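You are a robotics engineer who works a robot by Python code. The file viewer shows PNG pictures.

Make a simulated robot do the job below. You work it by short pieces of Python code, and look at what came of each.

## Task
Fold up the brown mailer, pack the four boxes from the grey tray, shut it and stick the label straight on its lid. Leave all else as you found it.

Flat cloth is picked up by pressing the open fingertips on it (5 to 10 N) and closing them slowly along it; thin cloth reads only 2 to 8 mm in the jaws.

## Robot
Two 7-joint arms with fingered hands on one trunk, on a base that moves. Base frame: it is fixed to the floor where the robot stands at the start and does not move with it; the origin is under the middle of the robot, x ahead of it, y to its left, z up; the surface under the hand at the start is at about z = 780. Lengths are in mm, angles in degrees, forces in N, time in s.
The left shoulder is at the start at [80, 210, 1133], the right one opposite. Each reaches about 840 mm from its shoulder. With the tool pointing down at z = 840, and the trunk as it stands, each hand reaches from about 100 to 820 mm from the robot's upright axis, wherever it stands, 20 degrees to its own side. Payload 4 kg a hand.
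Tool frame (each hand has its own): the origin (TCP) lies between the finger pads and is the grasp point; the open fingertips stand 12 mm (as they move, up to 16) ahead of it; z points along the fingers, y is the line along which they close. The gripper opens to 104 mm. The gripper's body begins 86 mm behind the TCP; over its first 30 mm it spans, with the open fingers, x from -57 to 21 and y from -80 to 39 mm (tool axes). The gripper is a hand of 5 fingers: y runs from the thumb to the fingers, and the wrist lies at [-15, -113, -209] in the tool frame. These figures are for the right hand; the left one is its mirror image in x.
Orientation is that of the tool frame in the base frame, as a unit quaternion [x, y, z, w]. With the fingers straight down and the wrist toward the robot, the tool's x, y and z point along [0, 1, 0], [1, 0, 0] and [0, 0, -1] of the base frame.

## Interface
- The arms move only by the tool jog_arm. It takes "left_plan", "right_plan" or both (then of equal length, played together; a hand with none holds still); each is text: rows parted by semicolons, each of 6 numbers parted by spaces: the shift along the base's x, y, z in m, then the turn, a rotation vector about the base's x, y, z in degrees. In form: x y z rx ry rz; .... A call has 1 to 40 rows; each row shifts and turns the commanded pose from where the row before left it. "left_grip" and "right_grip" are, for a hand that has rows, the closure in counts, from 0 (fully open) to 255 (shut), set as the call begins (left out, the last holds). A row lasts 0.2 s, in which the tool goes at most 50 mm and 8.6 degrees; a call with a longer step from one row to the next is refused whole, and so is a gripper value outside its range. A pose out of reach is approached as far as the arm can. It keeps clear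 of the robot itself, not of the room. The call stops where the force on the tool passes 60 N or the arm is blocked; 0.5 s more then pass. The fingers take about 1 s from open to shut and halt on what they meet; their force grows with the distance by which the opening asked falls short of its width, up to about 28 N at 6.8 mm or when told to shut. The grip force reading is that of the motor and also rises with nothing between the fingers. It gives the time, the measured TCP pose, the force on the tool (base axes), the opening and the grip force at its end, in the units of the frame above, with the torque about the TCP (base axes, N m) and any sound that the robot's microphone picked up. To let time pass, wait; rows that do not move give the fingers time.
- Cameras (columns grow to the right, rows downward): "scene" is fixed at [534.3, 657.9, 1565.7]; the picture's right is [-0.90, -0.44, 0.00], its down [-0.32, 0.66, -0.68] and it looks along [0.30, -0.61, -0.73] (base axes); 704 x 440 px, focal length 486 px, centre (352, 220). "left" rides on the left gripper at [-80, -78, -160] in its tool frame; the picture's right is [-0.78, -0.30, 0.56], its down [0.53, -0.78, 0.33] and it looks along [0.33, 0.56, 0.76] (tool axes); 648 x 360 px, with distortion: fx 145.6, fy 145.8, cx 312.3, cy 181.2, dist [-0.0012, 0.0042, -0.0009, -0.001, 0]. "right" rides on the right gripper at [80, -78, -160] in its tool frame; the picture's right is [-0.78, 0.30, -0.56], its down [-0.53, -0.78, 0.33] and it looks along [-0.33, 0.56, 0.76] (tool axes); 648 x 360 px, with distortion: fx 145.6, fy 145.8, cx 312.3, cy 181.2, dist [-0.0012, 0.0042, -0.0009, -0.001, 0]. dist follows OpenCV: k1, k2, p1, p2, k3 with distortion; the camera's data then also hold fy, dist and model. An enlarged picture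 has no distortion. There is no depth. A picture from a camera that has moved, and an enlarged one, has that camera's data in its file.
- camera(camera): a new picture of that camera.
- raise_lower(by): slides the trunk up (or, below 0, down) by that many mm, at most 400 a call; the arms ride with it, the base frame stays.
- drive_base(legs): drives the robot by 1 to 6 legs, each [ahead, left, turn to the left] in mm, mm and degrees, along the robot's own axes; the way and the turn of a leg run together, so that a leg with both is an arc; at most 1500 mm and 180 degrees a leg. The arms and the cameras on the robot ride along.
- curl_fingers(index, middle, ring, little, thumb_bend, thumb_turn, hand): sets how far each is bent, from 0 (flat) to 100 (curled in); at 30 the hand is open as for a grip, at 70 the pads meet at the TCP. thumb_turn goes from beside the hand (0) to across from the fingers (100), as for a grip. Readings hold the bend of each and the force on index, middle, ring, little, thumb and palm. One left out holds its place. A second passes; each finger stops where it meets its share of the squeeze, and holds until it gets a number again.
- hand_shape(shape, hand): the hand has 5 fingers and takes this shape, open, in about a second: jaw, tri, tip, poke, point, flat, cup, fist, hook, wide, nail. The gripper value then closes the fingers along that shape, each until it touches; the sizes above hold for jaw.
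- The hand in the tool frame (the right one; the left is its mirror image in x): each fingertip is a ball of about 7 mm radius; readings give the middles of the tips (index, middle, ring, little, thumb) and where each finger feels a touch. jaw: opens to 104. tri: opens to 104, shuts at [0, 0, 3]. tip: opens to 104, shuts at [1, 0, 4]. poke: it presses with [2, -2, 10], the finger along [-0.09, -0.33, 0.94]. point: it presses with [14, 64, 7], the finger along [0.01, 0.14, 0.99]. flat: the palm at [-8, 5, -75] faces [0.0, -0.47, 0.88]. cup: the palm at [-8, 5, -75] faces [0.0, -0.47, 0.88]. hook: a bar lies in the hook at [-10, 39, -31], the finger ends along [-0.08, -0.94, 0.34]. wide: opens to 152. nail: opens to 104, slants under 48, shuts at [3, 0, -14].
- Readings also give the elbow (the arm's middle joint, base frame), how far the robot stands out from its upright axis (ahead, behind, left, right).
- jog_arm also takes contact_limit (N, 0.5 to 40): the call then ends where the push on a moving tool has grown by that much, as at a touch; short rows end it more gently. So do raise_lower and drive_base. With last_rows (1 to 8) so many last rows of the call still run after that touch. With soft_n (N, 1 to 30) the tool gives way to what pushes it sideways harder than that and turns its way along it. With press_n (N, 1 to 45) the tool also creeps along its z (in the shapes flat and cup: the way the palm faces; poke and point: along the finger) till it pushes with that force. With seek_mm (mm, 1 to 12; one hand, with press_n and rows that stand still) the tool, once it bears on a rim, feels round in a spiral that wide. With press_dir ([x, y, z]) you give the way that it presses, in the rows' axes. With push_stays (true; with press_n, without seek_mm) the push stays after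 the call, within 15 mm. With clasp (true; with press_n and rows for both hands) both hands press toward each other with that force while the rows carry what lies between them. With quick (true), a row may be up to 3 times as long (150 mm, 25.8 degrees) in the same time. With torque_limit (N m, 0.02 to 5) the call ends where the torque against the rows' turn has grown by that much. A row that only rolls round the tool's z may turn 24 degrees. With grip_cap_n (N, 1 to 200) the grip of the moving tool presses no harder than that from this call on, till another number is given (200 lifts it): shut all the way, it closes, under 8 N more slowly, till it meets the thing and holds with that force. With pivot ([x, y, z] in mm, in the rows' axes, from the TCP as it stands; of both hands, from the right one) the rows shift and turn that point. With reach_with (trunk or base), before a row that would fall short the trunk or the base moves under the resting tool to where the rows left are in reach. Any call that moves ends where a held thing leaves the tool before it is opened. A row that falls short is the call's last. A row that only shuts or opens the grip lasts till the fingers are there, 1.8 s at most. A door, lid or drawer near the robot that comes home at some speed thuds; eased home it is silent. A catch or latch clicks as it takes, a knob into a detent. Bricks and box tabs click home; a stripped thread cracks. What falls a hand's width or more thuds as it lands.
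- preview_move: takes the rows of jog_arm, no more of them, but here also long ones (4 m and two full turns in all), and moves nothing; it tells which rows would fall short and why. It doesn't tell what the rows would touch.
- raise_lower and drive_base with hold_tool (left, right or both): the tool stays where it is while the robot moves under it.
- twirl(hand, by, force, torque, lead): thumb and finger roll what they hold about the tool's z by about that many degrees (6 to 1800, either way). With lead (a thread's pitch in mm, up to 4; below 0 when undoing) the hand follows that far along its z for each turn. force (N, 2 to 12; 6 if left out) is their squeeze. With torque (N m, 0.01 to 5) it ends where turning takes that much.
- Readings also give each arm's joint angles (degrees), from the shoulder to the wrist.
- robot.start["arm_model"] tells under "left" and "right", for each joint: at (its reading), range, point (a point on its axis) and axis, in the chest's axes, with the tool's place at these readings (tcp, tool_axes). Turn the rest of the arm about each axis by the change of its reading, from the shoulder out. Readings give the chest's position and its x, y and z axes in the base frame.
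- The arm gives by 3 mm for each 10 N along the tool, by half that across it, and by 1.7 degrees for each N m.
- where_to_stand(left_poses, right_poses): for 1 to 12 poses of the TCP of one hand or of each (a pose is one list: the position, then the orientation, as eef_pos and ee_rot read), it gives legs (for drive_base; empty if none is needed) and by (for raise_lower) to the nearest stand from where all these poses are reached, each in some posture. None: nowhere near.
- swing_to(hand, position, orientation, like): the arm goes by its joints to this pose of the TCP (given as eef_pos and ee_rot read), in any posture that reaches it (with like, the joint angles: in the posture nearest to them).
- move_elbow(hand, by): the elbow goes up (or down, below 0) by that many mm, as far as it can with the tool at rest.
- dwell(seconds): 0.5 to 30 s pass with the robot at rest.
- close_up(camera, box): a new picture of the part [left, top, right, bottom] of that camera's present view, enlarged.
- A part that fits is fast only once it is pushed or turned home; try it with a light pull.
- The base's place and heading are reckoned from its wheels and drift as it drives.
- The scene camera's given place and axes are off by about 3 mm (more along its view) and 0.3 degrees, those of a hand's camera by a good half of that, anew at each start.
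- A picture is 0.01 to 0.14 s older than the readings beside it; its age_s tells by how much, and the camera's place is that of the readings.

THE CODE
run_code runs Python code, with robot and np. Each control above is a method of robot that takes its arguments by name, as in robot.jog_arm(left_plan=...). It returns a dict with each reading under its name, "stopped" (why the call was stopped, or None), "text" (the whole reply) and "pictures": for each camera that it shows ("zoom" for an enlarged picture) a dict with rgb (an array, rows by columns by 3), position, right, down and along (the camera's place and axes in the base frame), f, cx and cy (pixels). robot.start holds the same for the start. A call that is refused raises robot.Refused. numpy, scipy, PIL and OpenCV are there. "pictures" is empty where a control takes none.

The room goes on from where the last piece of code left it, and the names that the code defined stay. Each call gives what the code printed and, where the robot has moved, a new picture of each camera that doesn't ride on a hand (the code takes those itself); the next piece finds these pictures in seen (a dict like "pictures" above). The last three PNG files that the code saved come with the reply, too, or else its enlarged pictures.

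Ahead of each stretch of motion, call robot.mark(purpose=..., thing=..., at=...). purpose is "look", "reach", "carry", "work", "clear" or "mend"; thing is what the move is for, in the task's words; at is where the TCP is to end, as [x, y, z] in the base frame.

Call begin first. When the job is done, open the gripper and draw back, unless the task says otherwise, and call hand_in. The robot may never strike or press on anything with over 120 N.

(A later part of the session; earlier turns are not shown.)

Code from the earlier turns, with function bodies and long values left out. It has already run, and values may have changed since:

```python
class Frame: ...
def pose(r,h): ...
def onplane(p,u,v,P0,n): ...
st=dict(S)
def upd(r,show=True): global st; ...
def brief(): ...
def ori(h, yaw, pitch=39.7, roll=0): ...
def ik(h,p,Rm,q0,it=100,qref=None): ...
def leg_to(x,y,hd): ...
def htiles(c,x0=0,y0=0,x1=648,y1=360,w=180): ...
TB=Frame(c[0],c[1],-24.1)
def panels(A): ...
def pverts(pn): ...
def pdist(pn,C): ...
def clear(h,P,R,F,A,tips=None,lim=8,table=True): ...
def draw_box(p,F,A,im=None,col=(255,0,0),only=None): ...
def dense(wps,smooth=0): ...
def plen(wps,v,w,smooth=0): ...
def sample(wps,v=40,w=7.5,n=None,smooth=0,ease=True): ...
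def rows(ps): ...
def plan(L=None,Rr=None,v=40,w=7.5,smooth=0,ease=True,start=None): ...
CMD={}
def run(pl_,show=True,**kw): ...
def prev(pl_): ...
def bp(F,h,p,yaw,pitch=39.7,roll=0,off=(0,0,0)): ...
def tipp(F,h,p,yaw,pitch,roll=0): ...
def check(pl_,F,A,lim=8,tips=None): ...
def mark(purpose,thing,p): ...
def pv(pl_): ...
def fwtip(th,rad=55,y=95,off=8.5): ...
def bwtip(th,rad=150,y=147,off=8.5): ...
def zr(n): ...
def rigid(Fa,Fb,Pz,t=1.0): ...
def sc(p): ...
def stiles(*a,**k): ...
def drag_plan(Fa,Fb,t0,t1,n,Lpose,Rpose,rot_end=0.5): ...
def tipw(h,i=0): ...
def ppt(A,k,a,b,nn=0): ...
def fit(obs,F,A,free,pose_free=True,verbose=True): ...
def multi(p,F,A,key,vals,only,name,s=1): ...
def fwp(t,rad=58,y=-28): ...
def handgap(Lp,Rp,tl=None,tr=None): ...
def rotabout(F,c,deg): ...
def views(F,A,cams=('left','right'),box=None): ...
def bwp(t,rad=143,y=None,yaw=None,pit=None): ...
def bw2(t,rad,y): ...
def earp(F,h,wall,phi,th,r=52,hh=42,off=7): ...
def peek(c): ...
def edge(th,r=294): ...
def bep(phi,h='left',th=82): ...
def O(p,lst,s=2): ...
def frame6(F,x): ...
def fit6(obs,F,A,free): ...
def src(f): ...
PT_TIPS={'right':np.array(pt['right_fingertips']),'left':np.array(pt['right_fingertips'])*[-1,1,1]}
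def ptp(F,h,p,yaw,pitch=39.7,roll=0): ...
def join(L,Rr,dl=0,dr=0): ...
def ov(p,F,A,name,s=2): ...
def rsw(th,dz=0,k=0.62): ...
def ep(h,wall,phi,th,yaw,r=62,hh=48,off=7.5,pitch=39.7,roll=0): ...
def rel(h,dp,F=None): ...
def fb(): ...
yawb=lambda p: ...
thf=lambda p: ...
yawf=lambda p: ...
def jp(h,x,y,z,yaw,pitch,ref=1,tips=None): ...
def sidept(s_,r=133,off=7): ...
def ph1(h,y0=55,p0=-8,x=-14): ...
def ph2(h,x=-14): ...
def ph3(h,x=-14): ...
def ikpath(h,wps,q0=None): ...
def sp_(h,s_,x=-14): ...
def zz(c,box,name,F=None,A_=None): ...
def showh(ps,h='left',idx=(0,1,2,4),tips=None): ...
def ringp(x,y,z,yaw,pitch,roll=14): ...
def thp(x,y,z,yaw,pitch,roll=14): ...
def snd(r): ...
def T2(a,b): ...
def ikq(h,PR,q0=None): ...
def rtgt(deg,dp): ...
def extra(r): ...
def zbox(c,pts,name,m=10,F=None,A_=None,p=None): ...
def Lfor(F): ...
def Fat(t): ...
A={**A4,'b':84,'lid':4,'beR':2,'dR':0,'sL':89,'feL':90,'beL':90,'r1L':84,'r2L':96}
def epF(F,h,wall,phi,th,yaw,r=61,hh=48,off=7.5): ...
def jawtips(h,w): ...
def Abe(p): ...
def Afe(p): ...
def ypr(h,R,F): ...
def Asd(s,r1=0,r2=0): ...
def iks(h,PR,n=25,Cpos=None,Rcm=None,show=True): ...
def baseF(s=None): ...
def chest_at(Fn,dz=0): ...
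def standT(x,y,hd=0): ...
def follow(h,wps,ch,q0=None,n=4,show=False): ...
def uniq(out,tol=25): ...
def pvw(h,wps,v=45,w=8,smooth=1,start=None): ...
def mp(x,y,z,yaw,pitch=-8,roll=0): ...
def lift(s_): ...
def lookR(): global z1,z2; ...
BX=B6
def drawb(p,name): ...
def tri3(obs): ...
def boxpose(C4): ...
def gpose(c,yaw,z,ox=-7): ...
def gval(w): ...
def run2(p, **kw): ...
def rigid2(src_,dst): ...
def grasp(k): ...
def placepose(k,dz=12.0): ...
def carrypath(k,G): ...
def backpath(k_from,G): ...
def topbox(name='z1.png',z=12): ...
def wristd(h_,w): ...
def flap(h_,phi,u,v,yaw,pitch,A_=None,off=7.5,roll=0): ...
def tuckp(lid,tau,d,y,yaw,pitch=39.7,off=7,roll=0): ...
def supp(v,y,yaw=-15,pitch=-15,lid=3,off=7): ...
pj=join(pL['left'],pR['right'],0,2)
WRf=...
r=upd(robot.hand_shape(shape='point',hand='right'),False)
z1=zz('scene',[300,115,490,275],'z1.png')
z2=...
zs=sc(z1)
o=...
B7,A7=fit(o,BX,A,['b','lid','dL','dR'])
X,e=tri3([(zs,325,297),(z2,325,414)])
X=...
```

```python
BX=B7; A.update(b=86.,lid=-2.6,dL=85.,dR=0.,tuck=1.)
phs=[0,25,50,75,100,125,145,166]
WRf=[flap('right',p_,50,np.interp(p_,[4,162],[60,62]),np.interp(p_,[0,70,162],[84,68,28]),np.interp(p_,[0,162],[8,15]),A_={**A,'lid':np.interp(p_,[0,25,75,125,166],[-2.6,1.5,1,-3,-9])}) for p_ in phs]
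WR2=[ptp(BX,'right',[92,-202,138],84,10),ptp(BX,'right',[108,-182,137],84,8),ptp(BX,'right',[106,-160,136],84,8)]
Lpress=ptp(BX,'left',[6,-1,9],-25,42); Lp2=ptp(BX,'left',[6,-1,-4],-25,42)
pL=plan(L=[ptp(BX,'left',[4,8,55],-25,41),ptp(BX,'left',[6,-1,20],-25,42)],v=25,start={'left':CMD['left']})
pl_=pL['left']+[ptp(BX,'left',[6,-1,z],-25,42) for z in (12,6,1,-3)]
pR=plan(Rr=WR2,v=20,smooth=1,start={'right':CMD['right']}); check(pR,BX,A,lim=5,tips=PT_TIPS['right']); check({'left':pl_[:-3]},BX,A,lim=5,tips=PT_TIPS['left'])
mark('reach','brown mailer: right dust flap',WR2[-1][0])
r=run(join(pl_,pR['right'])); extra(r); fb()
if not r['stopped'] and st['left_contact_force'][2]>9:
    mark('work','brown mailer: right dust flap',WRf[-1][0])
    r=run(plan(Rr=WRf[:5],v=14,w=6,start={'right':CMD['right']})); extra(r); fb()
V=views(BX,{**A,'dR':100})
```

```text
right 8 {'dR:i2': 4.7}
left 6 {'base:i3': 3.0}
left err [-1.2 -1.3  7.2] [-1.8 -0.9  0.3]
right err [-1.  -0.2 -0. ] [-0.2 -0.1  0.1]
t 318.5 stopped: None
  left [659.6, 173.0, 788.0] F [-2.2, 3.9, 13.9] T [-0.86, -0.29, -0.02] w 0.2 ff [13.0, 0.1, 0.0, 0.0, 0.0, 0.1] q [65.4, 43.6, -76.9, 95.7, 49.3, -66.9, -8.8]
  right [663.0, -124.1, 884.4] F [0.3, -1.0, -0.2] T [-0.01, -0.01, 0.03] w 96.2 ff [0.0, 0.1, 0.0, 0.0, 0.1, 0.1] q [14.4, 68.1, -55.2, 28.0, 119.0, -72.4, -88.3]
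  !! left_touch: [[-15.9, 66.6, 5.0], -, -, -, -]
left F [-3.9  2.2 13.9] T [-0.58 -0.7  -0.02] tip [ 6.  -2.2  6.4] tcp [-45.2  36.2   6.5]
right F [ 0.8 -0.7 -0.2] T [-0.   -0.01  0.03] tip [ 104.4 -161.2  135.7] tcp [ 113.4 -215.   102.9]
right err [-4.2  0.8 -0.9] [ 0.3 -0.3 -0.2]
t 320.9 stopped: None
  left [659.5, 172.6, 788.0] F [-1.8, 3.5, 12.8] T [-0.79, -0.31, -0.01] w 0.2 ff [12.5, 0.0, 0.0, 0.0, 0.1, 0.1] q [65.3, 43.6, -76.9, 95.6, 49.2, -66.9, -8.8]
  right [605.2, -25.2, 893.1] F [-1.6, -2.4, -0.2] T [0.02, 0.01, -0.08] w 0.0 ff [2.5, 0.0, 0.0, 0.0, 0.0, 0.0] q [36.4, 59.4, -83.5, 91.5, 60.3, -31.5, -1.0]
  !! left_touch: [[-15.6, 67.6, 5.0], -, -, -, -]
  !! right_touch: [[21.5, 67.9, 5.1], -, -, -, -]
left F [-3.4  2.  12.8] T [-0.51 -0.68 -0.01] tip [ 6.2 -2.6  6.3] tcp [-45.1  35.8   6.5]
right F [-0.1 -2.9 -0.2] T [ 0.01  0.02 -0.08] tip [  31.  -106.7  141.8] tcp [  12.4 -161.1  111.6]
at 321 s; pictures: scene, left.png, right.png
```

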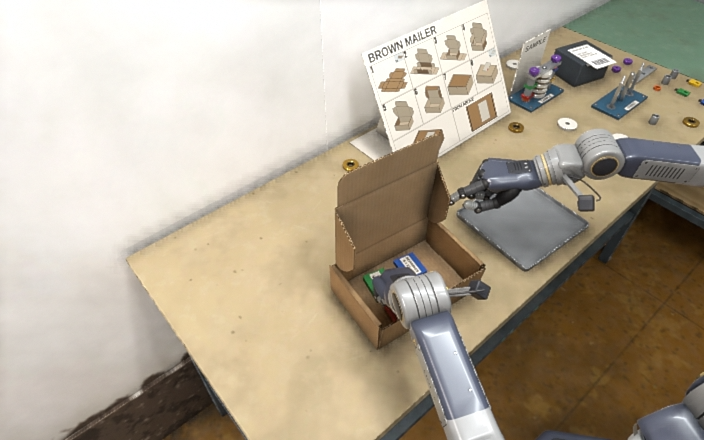

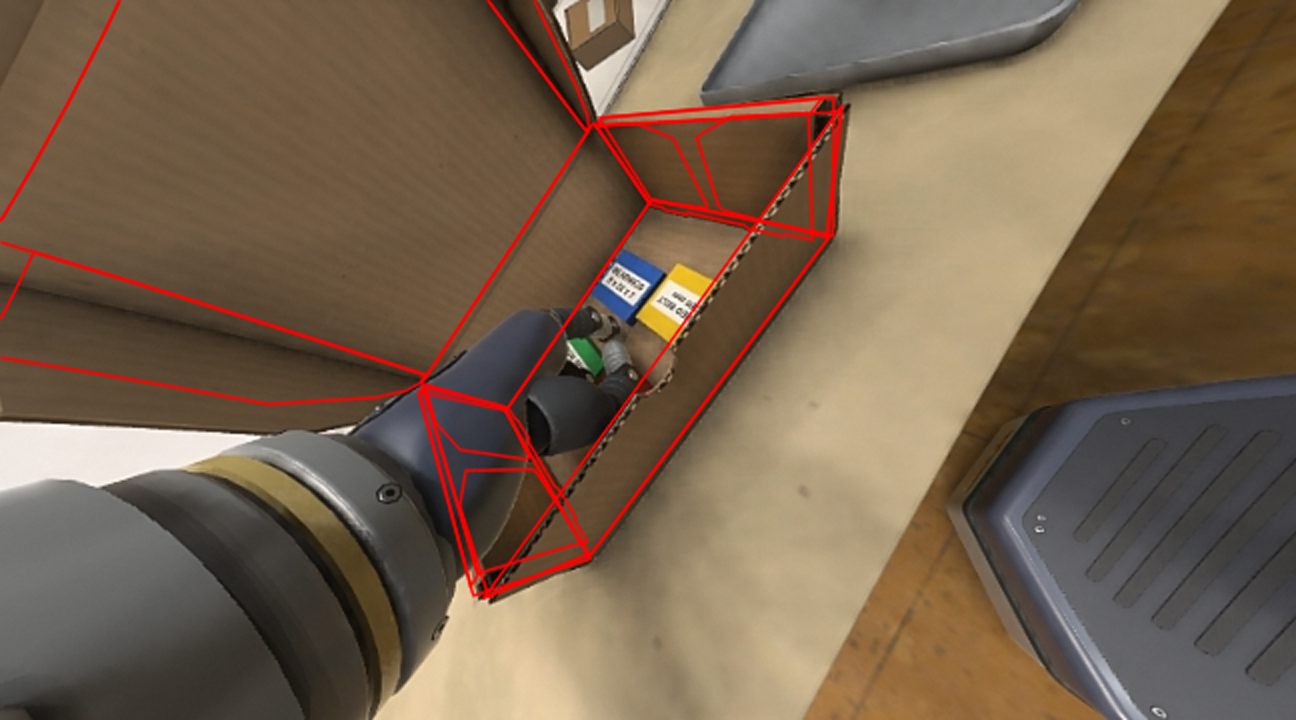

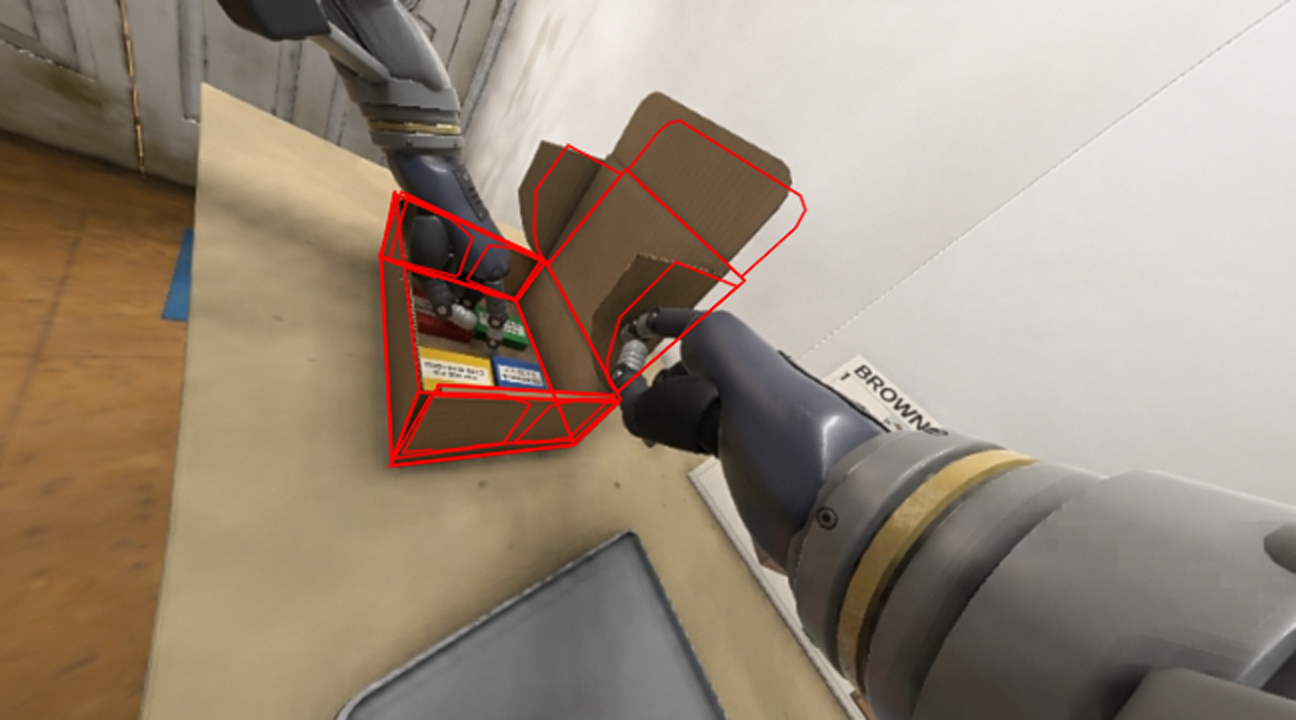

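```python
W=WRf[5:7]+[flap('right',163,50,62,28,15,A_={**A,'lid':-5})]
r=run(plan(Rr=W,v=14,w=6,start={'right':CMD['right']})); extra(r); fb()
z1=zz('scene',[300,115,490,275],'z1.png')
V=views(BX,{**A,'dR':163,'lid':-5},cams=('right',))
```

```text
right err [-3.4  0.8 -2.5] [ 0.1 -0.2 -0.2]
t 322.8 stopped: None
  left [660.0, 172.8, 788.0] F [-0.9, 1.9, 12.8] T [-0.78, -0.29, -0.01] w 0.2 ff [12.5, 0.0, 0.1, 0.0, 0.0, 0.0] q [65.2, 43.6, -76.9, 95.6, 49.2, -66.8, -8.7]
  right [645.4, 19.6, 893.4] F [-1.9, -0.2, 0.2] T [0.04, -0.04, -0.02] w 95.9 ff [1.3, 0.0, 0.0, 0.0, 0.1, 0.0] q [10.3, 49.6, -67.8, 90.3, 6.3, -59.3, 45.7]
  !! left_touch: [[-14.8, 67.5, 4.8], -, -, -, -]
  !! right_touch: [[11.6, 68.6, 5.1], -, -, -, -]
left F [-1.8  1.1 12.8] T [-0.51 -0.66 -0.01] tip [ 6.5 -2.1  6.4] tcp [-44.8  36.3   6.5]
right F [-1.5 -1.2  0.2] T [ 0.06 -0.01 -0.02] tip [ 67.8 -63.1 138.2] tcp [  23.1 -101.8  111.9]
at 323 s; pictures: scene, z1.png, right.png
```

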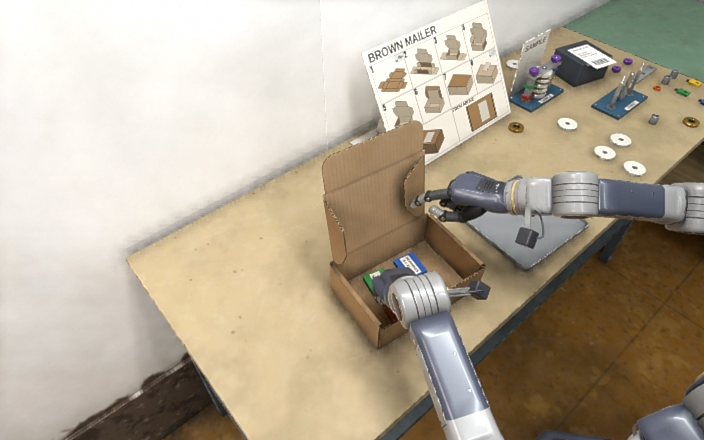

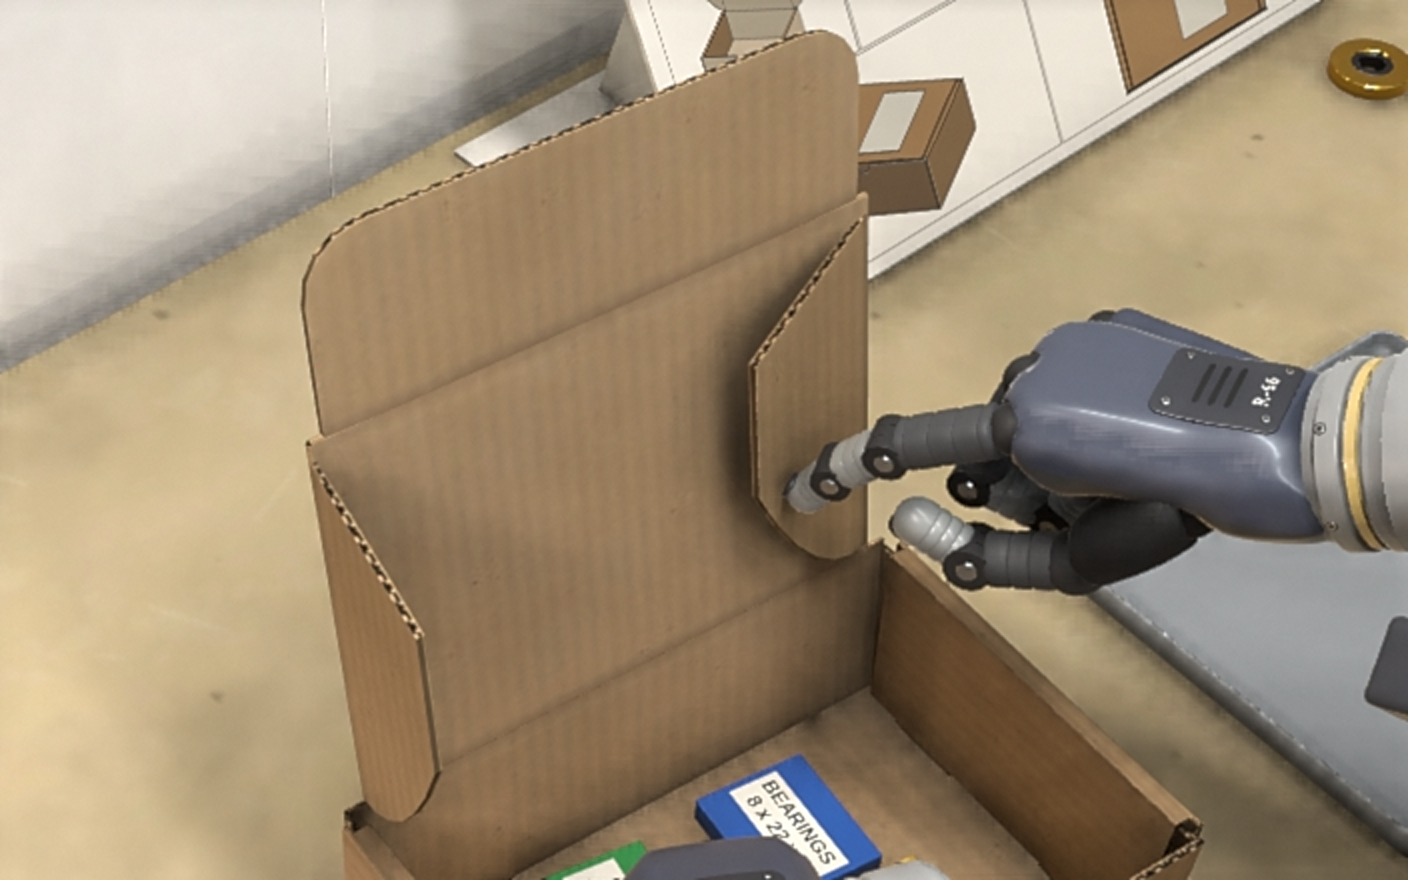

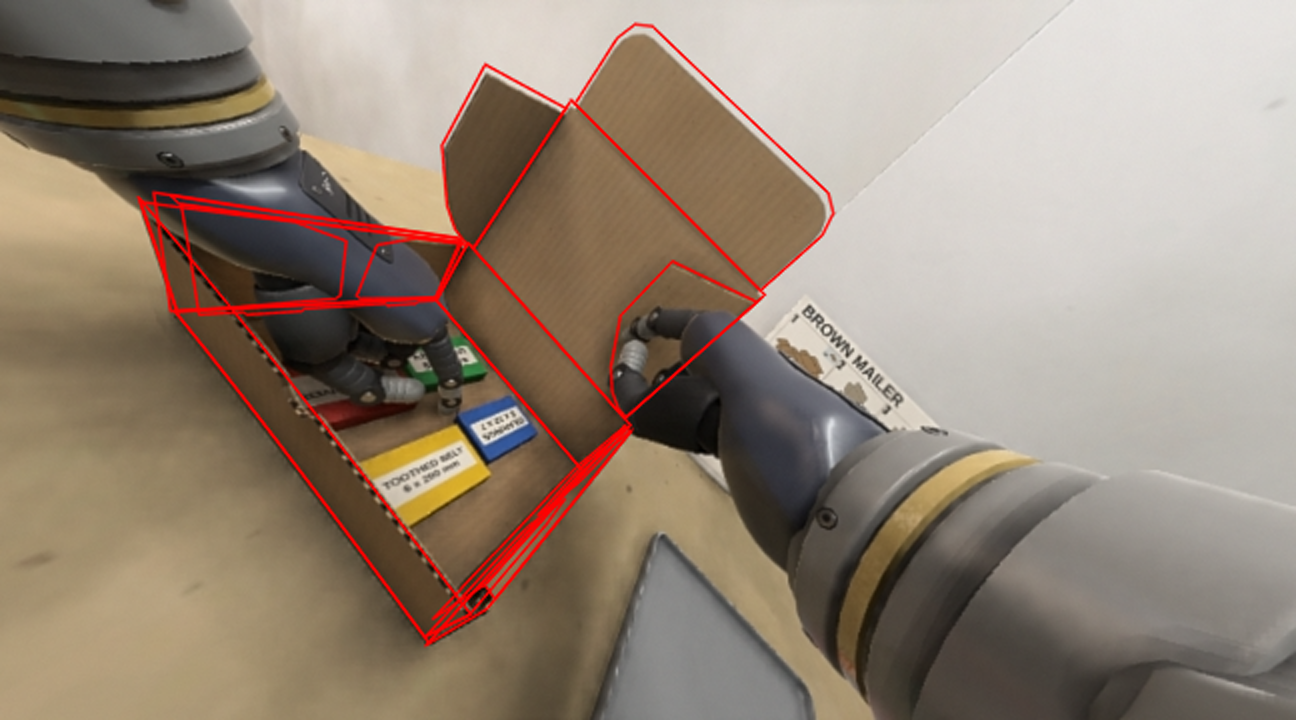

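```python
zs=sc(z1)
o=O(zs,[(307,443,'lid',150,107.5),(867,194,'lid',150,-107.5),(751,364,'dR',65.5,120),(753,497,'dR',65.5,65),(421,637,'dL',65.5,120),(437,773,'dL',65.5,65),(883,539,'b',75.3,-115.5),(1200,824,'sR',75.3,-78),(346,812,'sL',75.3,78)])
B8,A8=fit(o,BX,{**A,'dR':160,'lid':-5},['b','lid','dL','dR'])
print(ppt(A8,'lid',150,0).round(1))
```

```text
shift [ 1.4 -1.  -0.2] {'b': np.float64(86.3), 'lid': np.float64(-5.5), 'dL': np.float64(85.3), 'dR': np.float64(164.9)} res mm [ 1.  -0.6  1.4 -0.5  0.1 -0.9  0.5 -0.6 -0.4 -0.4  0.2 -0.1  0.6 -0.6
 -1.  -0.3 -2.4  3.5]
[105.4   0.  224.2]
at 323 s; pictures: none, as the robot has not moved
```

```python
A.update(b=86.2,lid=-3.5,dL=85.,dR=85.); Ad=dict(A)
LID0=3.
yR=28; 
WR3=[ptp(BX,'right',[40,-57,140],28,16),ptp(BX,'right',[6,-52,155],29,20),ptp(BX,'right',[10,-38,250],33,32),ptp(BX,'right',[70,0,322],38,39),ptp(BX,'right',[124,yR-2,322],40,40),ptp(BX,'right',[127,yR,289],40,40)]
WL3=[ptp(BX,'left',[4,2,60],-25,40),ptp(BX,'left',[2,16,125],-22,22),ptp(BX,'left',[35,22,195],-16,-4),supp(137,22,-13,-15,lid=LID0)]
pR=plan(Rr=WR3,v=28,w=6,smooth=1,start={'right':CMD['right']}); pL=plan(L=WL3,v=28,w=6,smooth=1,start={'left':CMD['left']})
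pj=join(pL['left'],pR['right'],4,0); print(len(pL['left']),len(pR['right']))
print([handgap(a,b,PT_TIPS['left'],PT_TIPS['right'])[0] for a,b in zip(pj['left'],pj['right'])])
check({'right':pj['right'][3:]},BX,A,lim=8,tips=PT_TIPS['right']); check({'left':pj['left'][6:]},BX,A,lim=8,tips=PT_TIPS['left'])
print(wristd('right',WR3[-1]),pv(pj))
```

```text
14 15
[61, 59, 66, 85, 93, 100, 106, 111, 121, 134, 146, 159, 162, 144, 122, 106, 87, 77]
579 every row is in reach
at 323 s; pictures: scene
```

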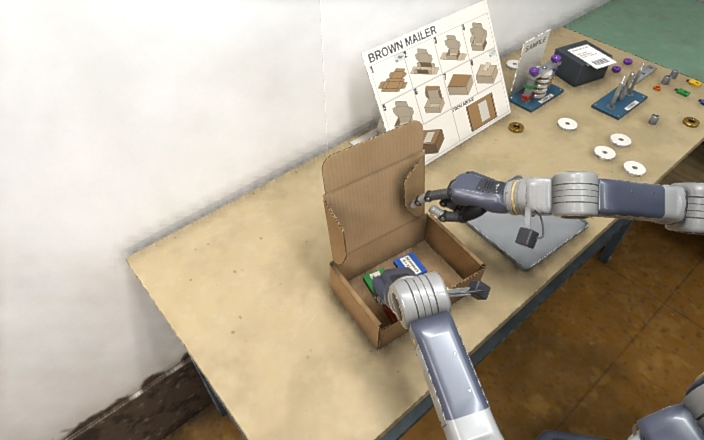

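```python
WR3[-1]=ptp(BX,'right',[127,yR,285],40,40)
pR=plan(Rr=WR3,v=28,w=6,smooth=1,start={'right':CMD['right']}); pj=join(pL['left'],pR['right'],4,0)
mark('reach','brown mailer: tuck flap',WR3[-1][0])
r=run2(pj); brief(); fb()
for hh in pj: CMD[hh]=pj[hh][-1]
z1=zz('scene',[300,95,490,275],'z1.png')
V=views(BX,A)
```

```text
t 327.4 stopped: None
  left [740.0, 130.3, 941.9] F [-0.5, -0.2, 0.6] T [-0.01, -0.01, -0.04] w 0.2 ff [0.1, 0.0, 0.0, 0.0, 0.0, 0.0] q [75.4, 25.6, -72.1, 101.4, 63.7, -20.5, -35.9]
  right [741.9, 52.9, 1066.3] F [-0.3, 0.6, -0.6] T [-0.03, 0.0, -0.02] w 0.0 ff [0.0, 0.0, 0.0, 0.0, 0.0, 0.1] q [-22.2, 94.6, -44.2, 27.1, 45.9, -76.5, 5.1]
left F [-0.3 -0.4  0.6] T [-0.   -0.01 -0.04] tip [ 78.1  20.8 211.3] tcp [ 45.6  42.  160.4]
right F [-0.6  0.4 -0.6] T [-0.03 -0.02 -0.02] tip [127.9  28.  284.3] tcp [ 87.8 -22.9 284.8]
at 327 s; pictures: scene, z1.png, left.png, right.png
```

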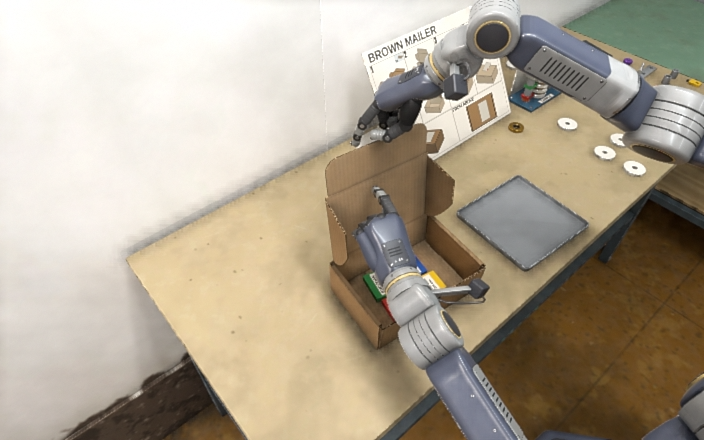

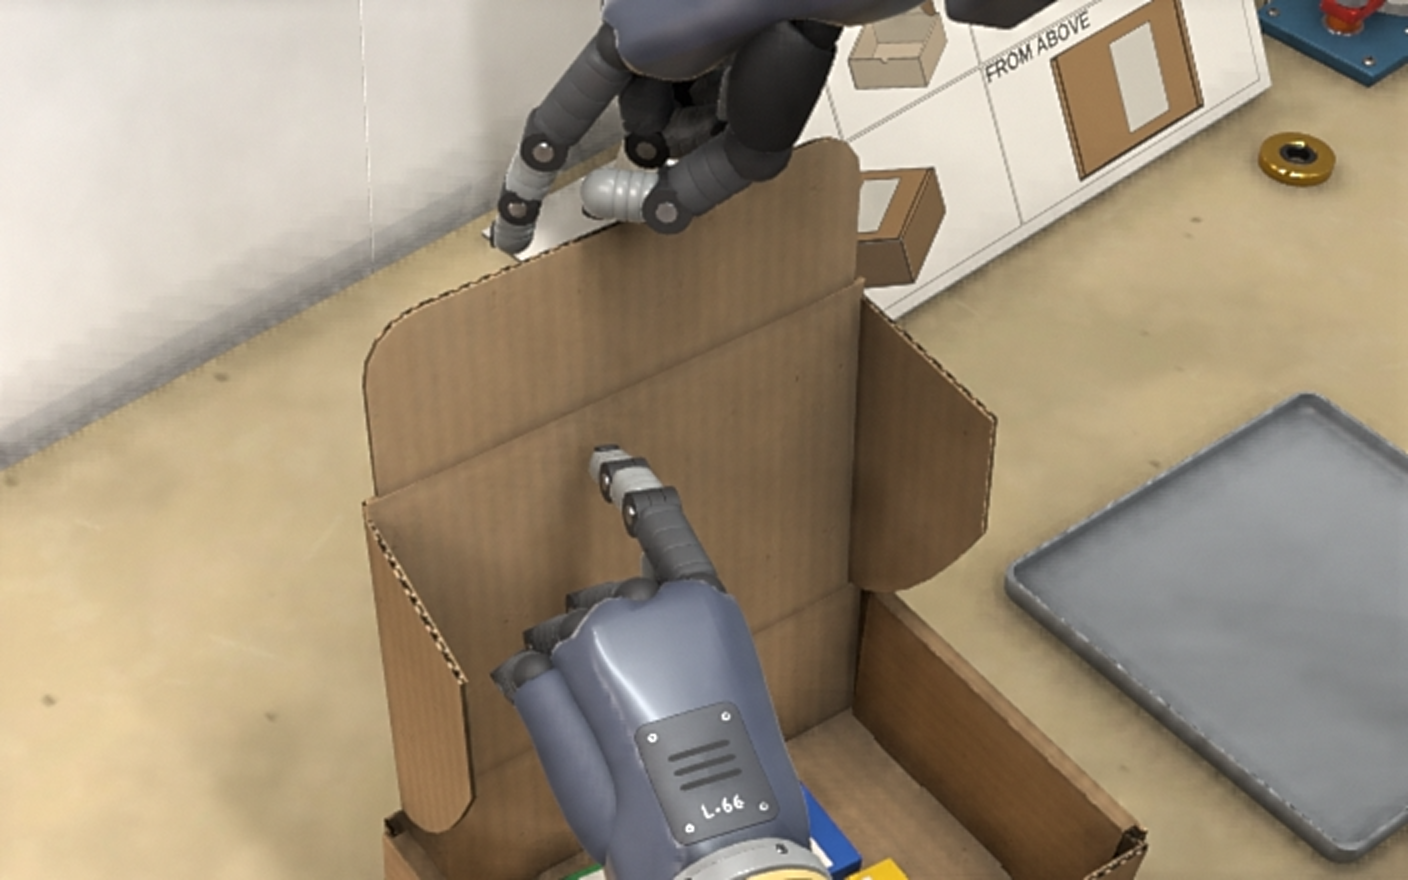

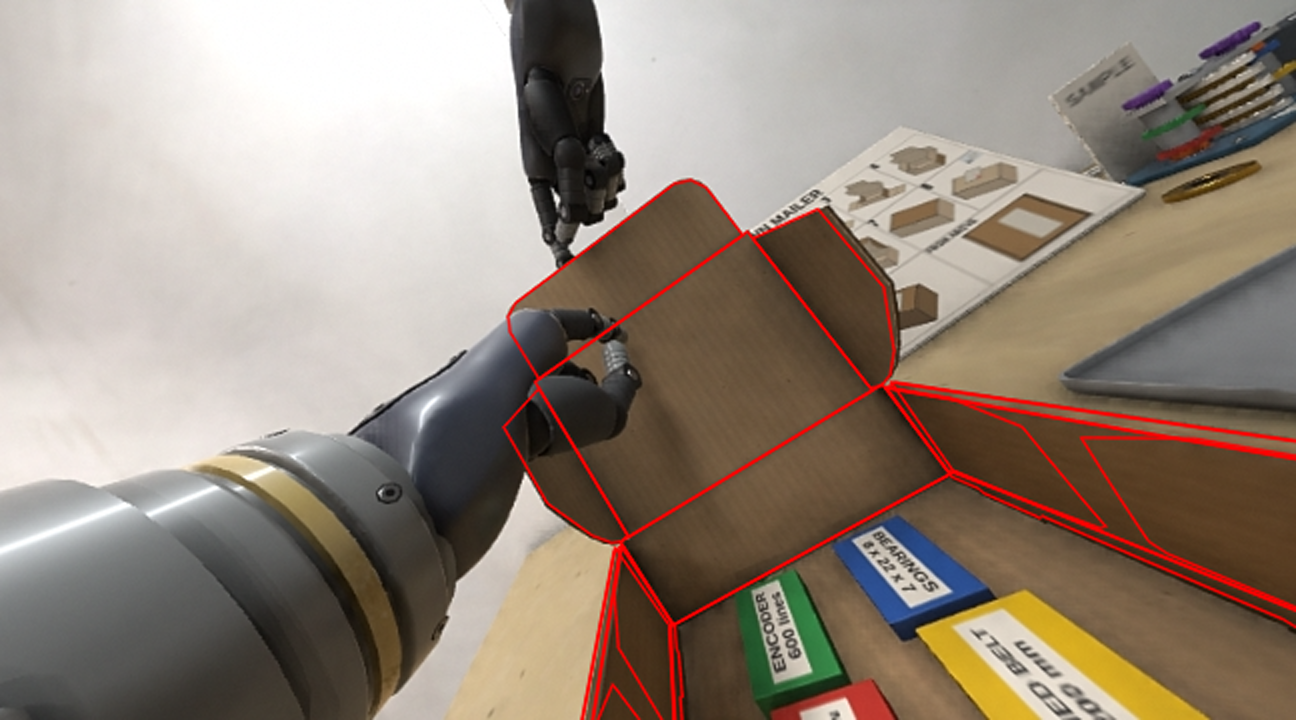

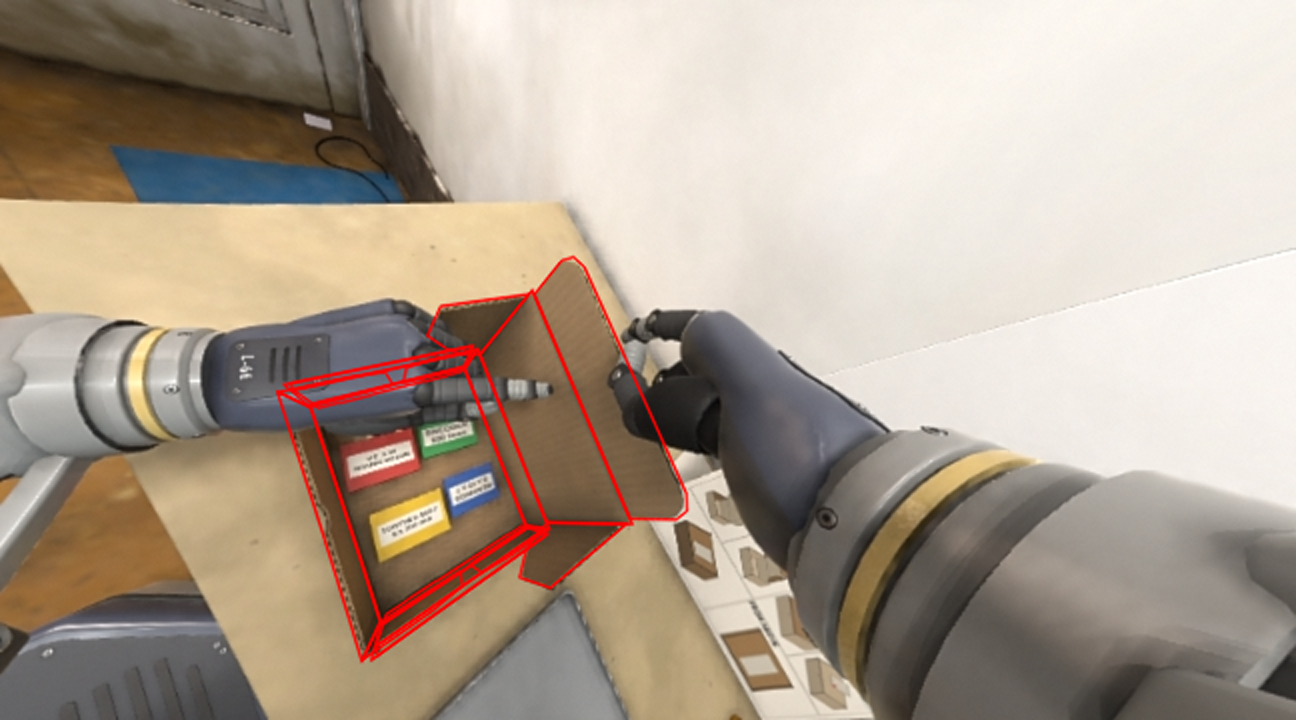

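```python
A['dR']=83.; Ad=dict(A)
def tk(tau): return tuckp(LID0,tau,59.5-tau*.08,yR,np.interp(tau,[0,95],[40,45]))
def sp2(tau): return supp(np.interp(tau,[0,30,60,80,95],[137,137,127,117,113]),22,-13,-15,lid=LID0)
taus=[1,8,18,29,40,51,62,72]
R_=[CMD['right'],ptp(BX,'right',[118,yR,285],40,40),ptp(BX,'right',[105,yR,285.5],40,40)]+[tk(t) for t in taus]
L_=[CMD['left']]*3+[sp2(t) for t in taus]
mark('work','brown mailer: tuck flap',tk(95)[0])
r=run({'left':L_,'right':R_}); extra(r); fb()
z1=zz('scene',[300,115,490,295],'z1.png')
V=views(BX,{**A,'lid':LID0,'tuck':72})
```

```text
left err [-2.2 -2.4  0.7] [-0.3 -0.2 -0.2]
right err [-1.1 -0.1  0. ] [ 0.1 -0.5 -0.7]
t 329.8 stopped: None
  left [737.5, 129.8, 928.2] F [-3.5, 1.8, -0.2] T [-0.19, -0.24, -0.05] w 0.2 ff [3.7, 0.0, 0.1, 0.0, 0.0, 0.1] q [78.0, 25.6, -76.1, 99.9, 70.3, -17.6, -42.8]
  right [664.4, 97.1, 1031.4] F [2.5, -1.8, 4.4] T [0.08, -0.15, -0.16] w 0.0 ff [4.2, 0.0, 0.1, 0.0, 0.0, 0.1] q [-13.7, 81.8, -48.3, 61.5, 45.2, -85.6, 19.8]
  !! left_touch: [[-10.8, 71.0, 4.2], -, -, -, -]
  !! right_touch: [[17.4, 61.8, 5.1], -, -, -, -]
left F [-3.9 -0.3 -0.2] T [-0.04 -0.3  -0.05] tip [ 75.1  18.4 199.8] tcp [ 43.8  40.3 146.7]
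right F [ 3.1 -0.2  4.4] T [ 0.15 -0.09 -0.16] tip [ 33.9  27.5 250.2] tcp [ -1.3 -25.9 249.9]
at 330 s; pictures: scene, z1.png, left.png, right.png
```

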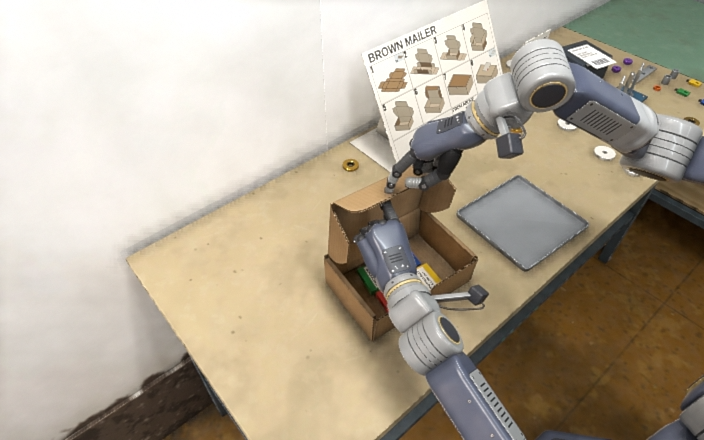

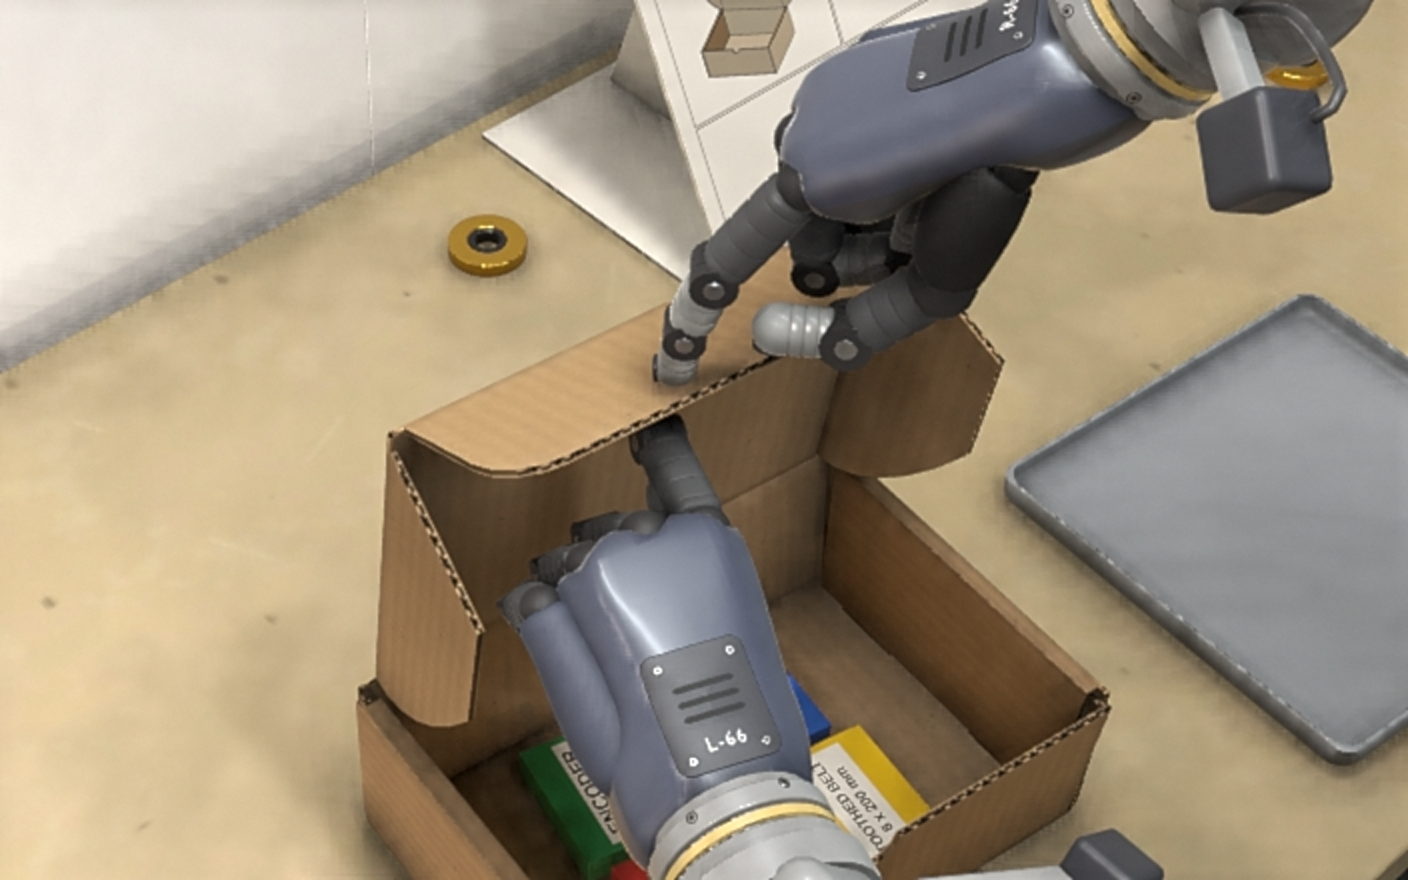

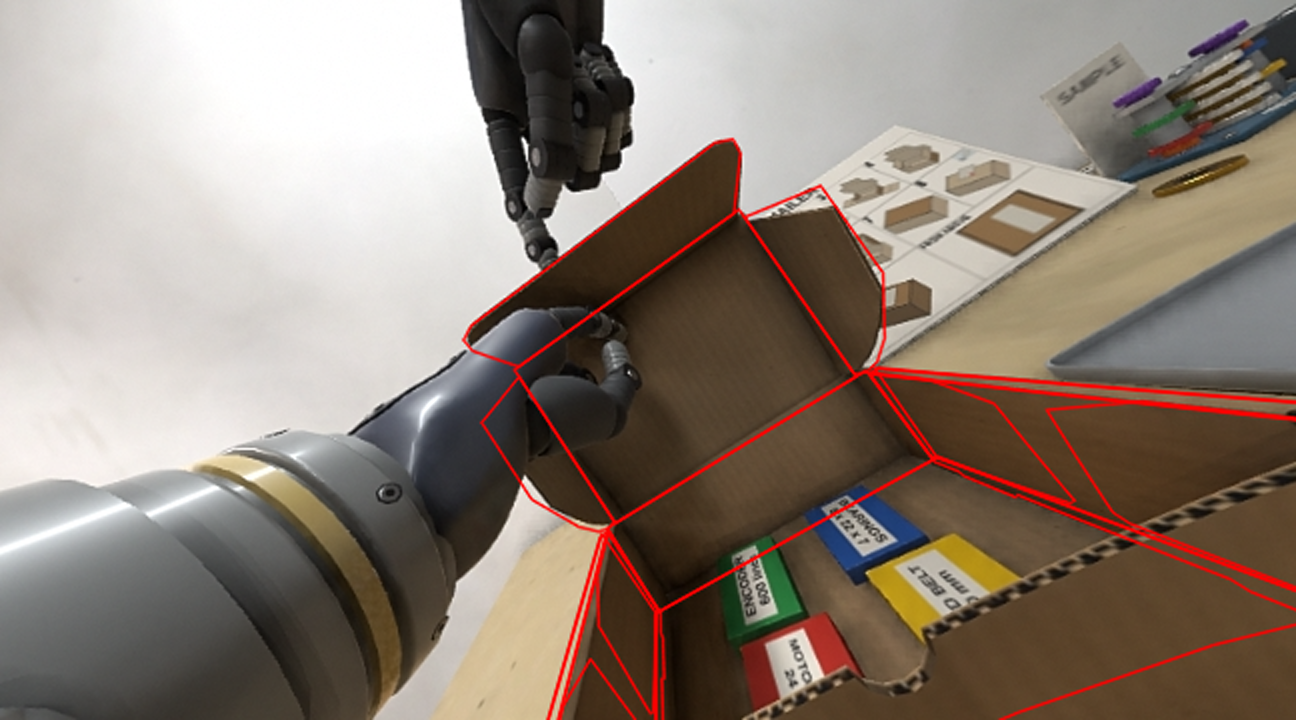

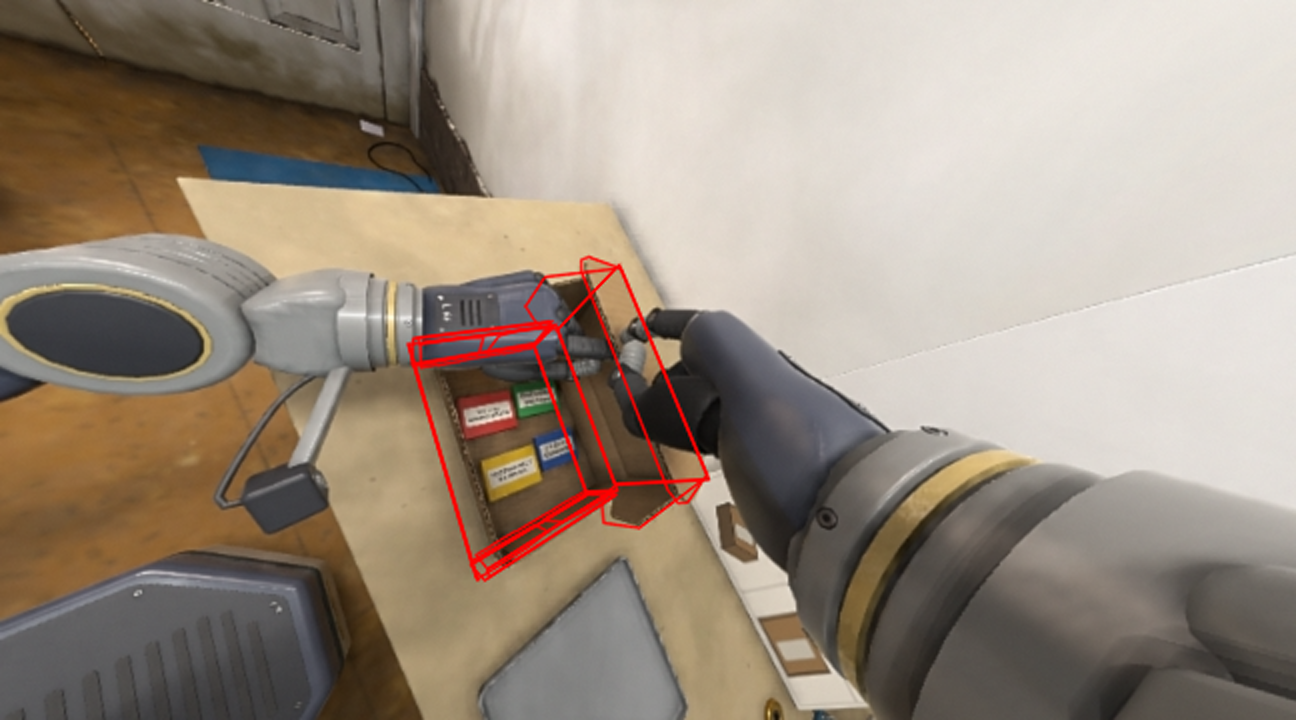

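```python
zs=sc(z1)
z2=zz('scene',[310,230,490,350],'z2.png'); zs2=sc(z2)
o=O(zs,[(390,434,'lid',150,107.5),(1002,361,'dR',65.5,120),(968,451,'dR',65.5,65),(481,631,'dL',65.5,120),(469,720,'dL',65.5,65),(1106,688,'sR',75.3,-78),(1109,708,'f',75.3,-115.5),(359,698,'sL',75.3,78),(366,819,'sL',0,78),(1071,809,'sR',0,-78),(528,473,'tuck',69,85)])
Bg=Frame(*BX.w([28,0,0])[:2],BX.deg,BX.o[2])
B8,A8=fit(o,Bg,{**A,'tuck':60,'lid':14},['b','lid','tuck','dL','dR'])
print(BX.l(B8.o).round(1),B8.deg-BX.deg,TB.l(B8.o).round())
ov(V['left'],B8,A8,'left.png'); ov(zs2,B8,A8,'z2.png')
def oncoord(F,A_,k,P):
    o_,uu,vv,nn,_=panels(A_)[k]; d=F.l(P)-o_; return np.array([d@uu,d@vv,d@nn]).round(1)
print('R on tuck',oncoord(B8,A8,'tuck',tipw('right')),'L on lid',oncoord(B8,A8,'lid',tipw('left')))
```

```text
shift [-7.7 -0.7  0.5] {'b': np.float64(81.6), 'lid': np.float64(17.1), 'tuck': np.float64(59.0), 'dL': np.float64(87.6), 'dR': np.float64(78.9)} res mm [-1.3  0.1  0.  -0.7 -1.  -0.5 -0.4 -0.4 -0.5 -1.6 -0.2  2.6 -0.5 -0.1
 -2.5  1.7 -1.1 -0.6 -0.3  1.   7.7 -1.8]
[20.3 -0.7  0. ] 0.5418065257396769 [ 187. -384.    2.]
R on tuck [57.6 28.1 -4.8] L on lid [127.8  18.7  13.9]
at 330 s; pictures: left.png, z2.png
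```

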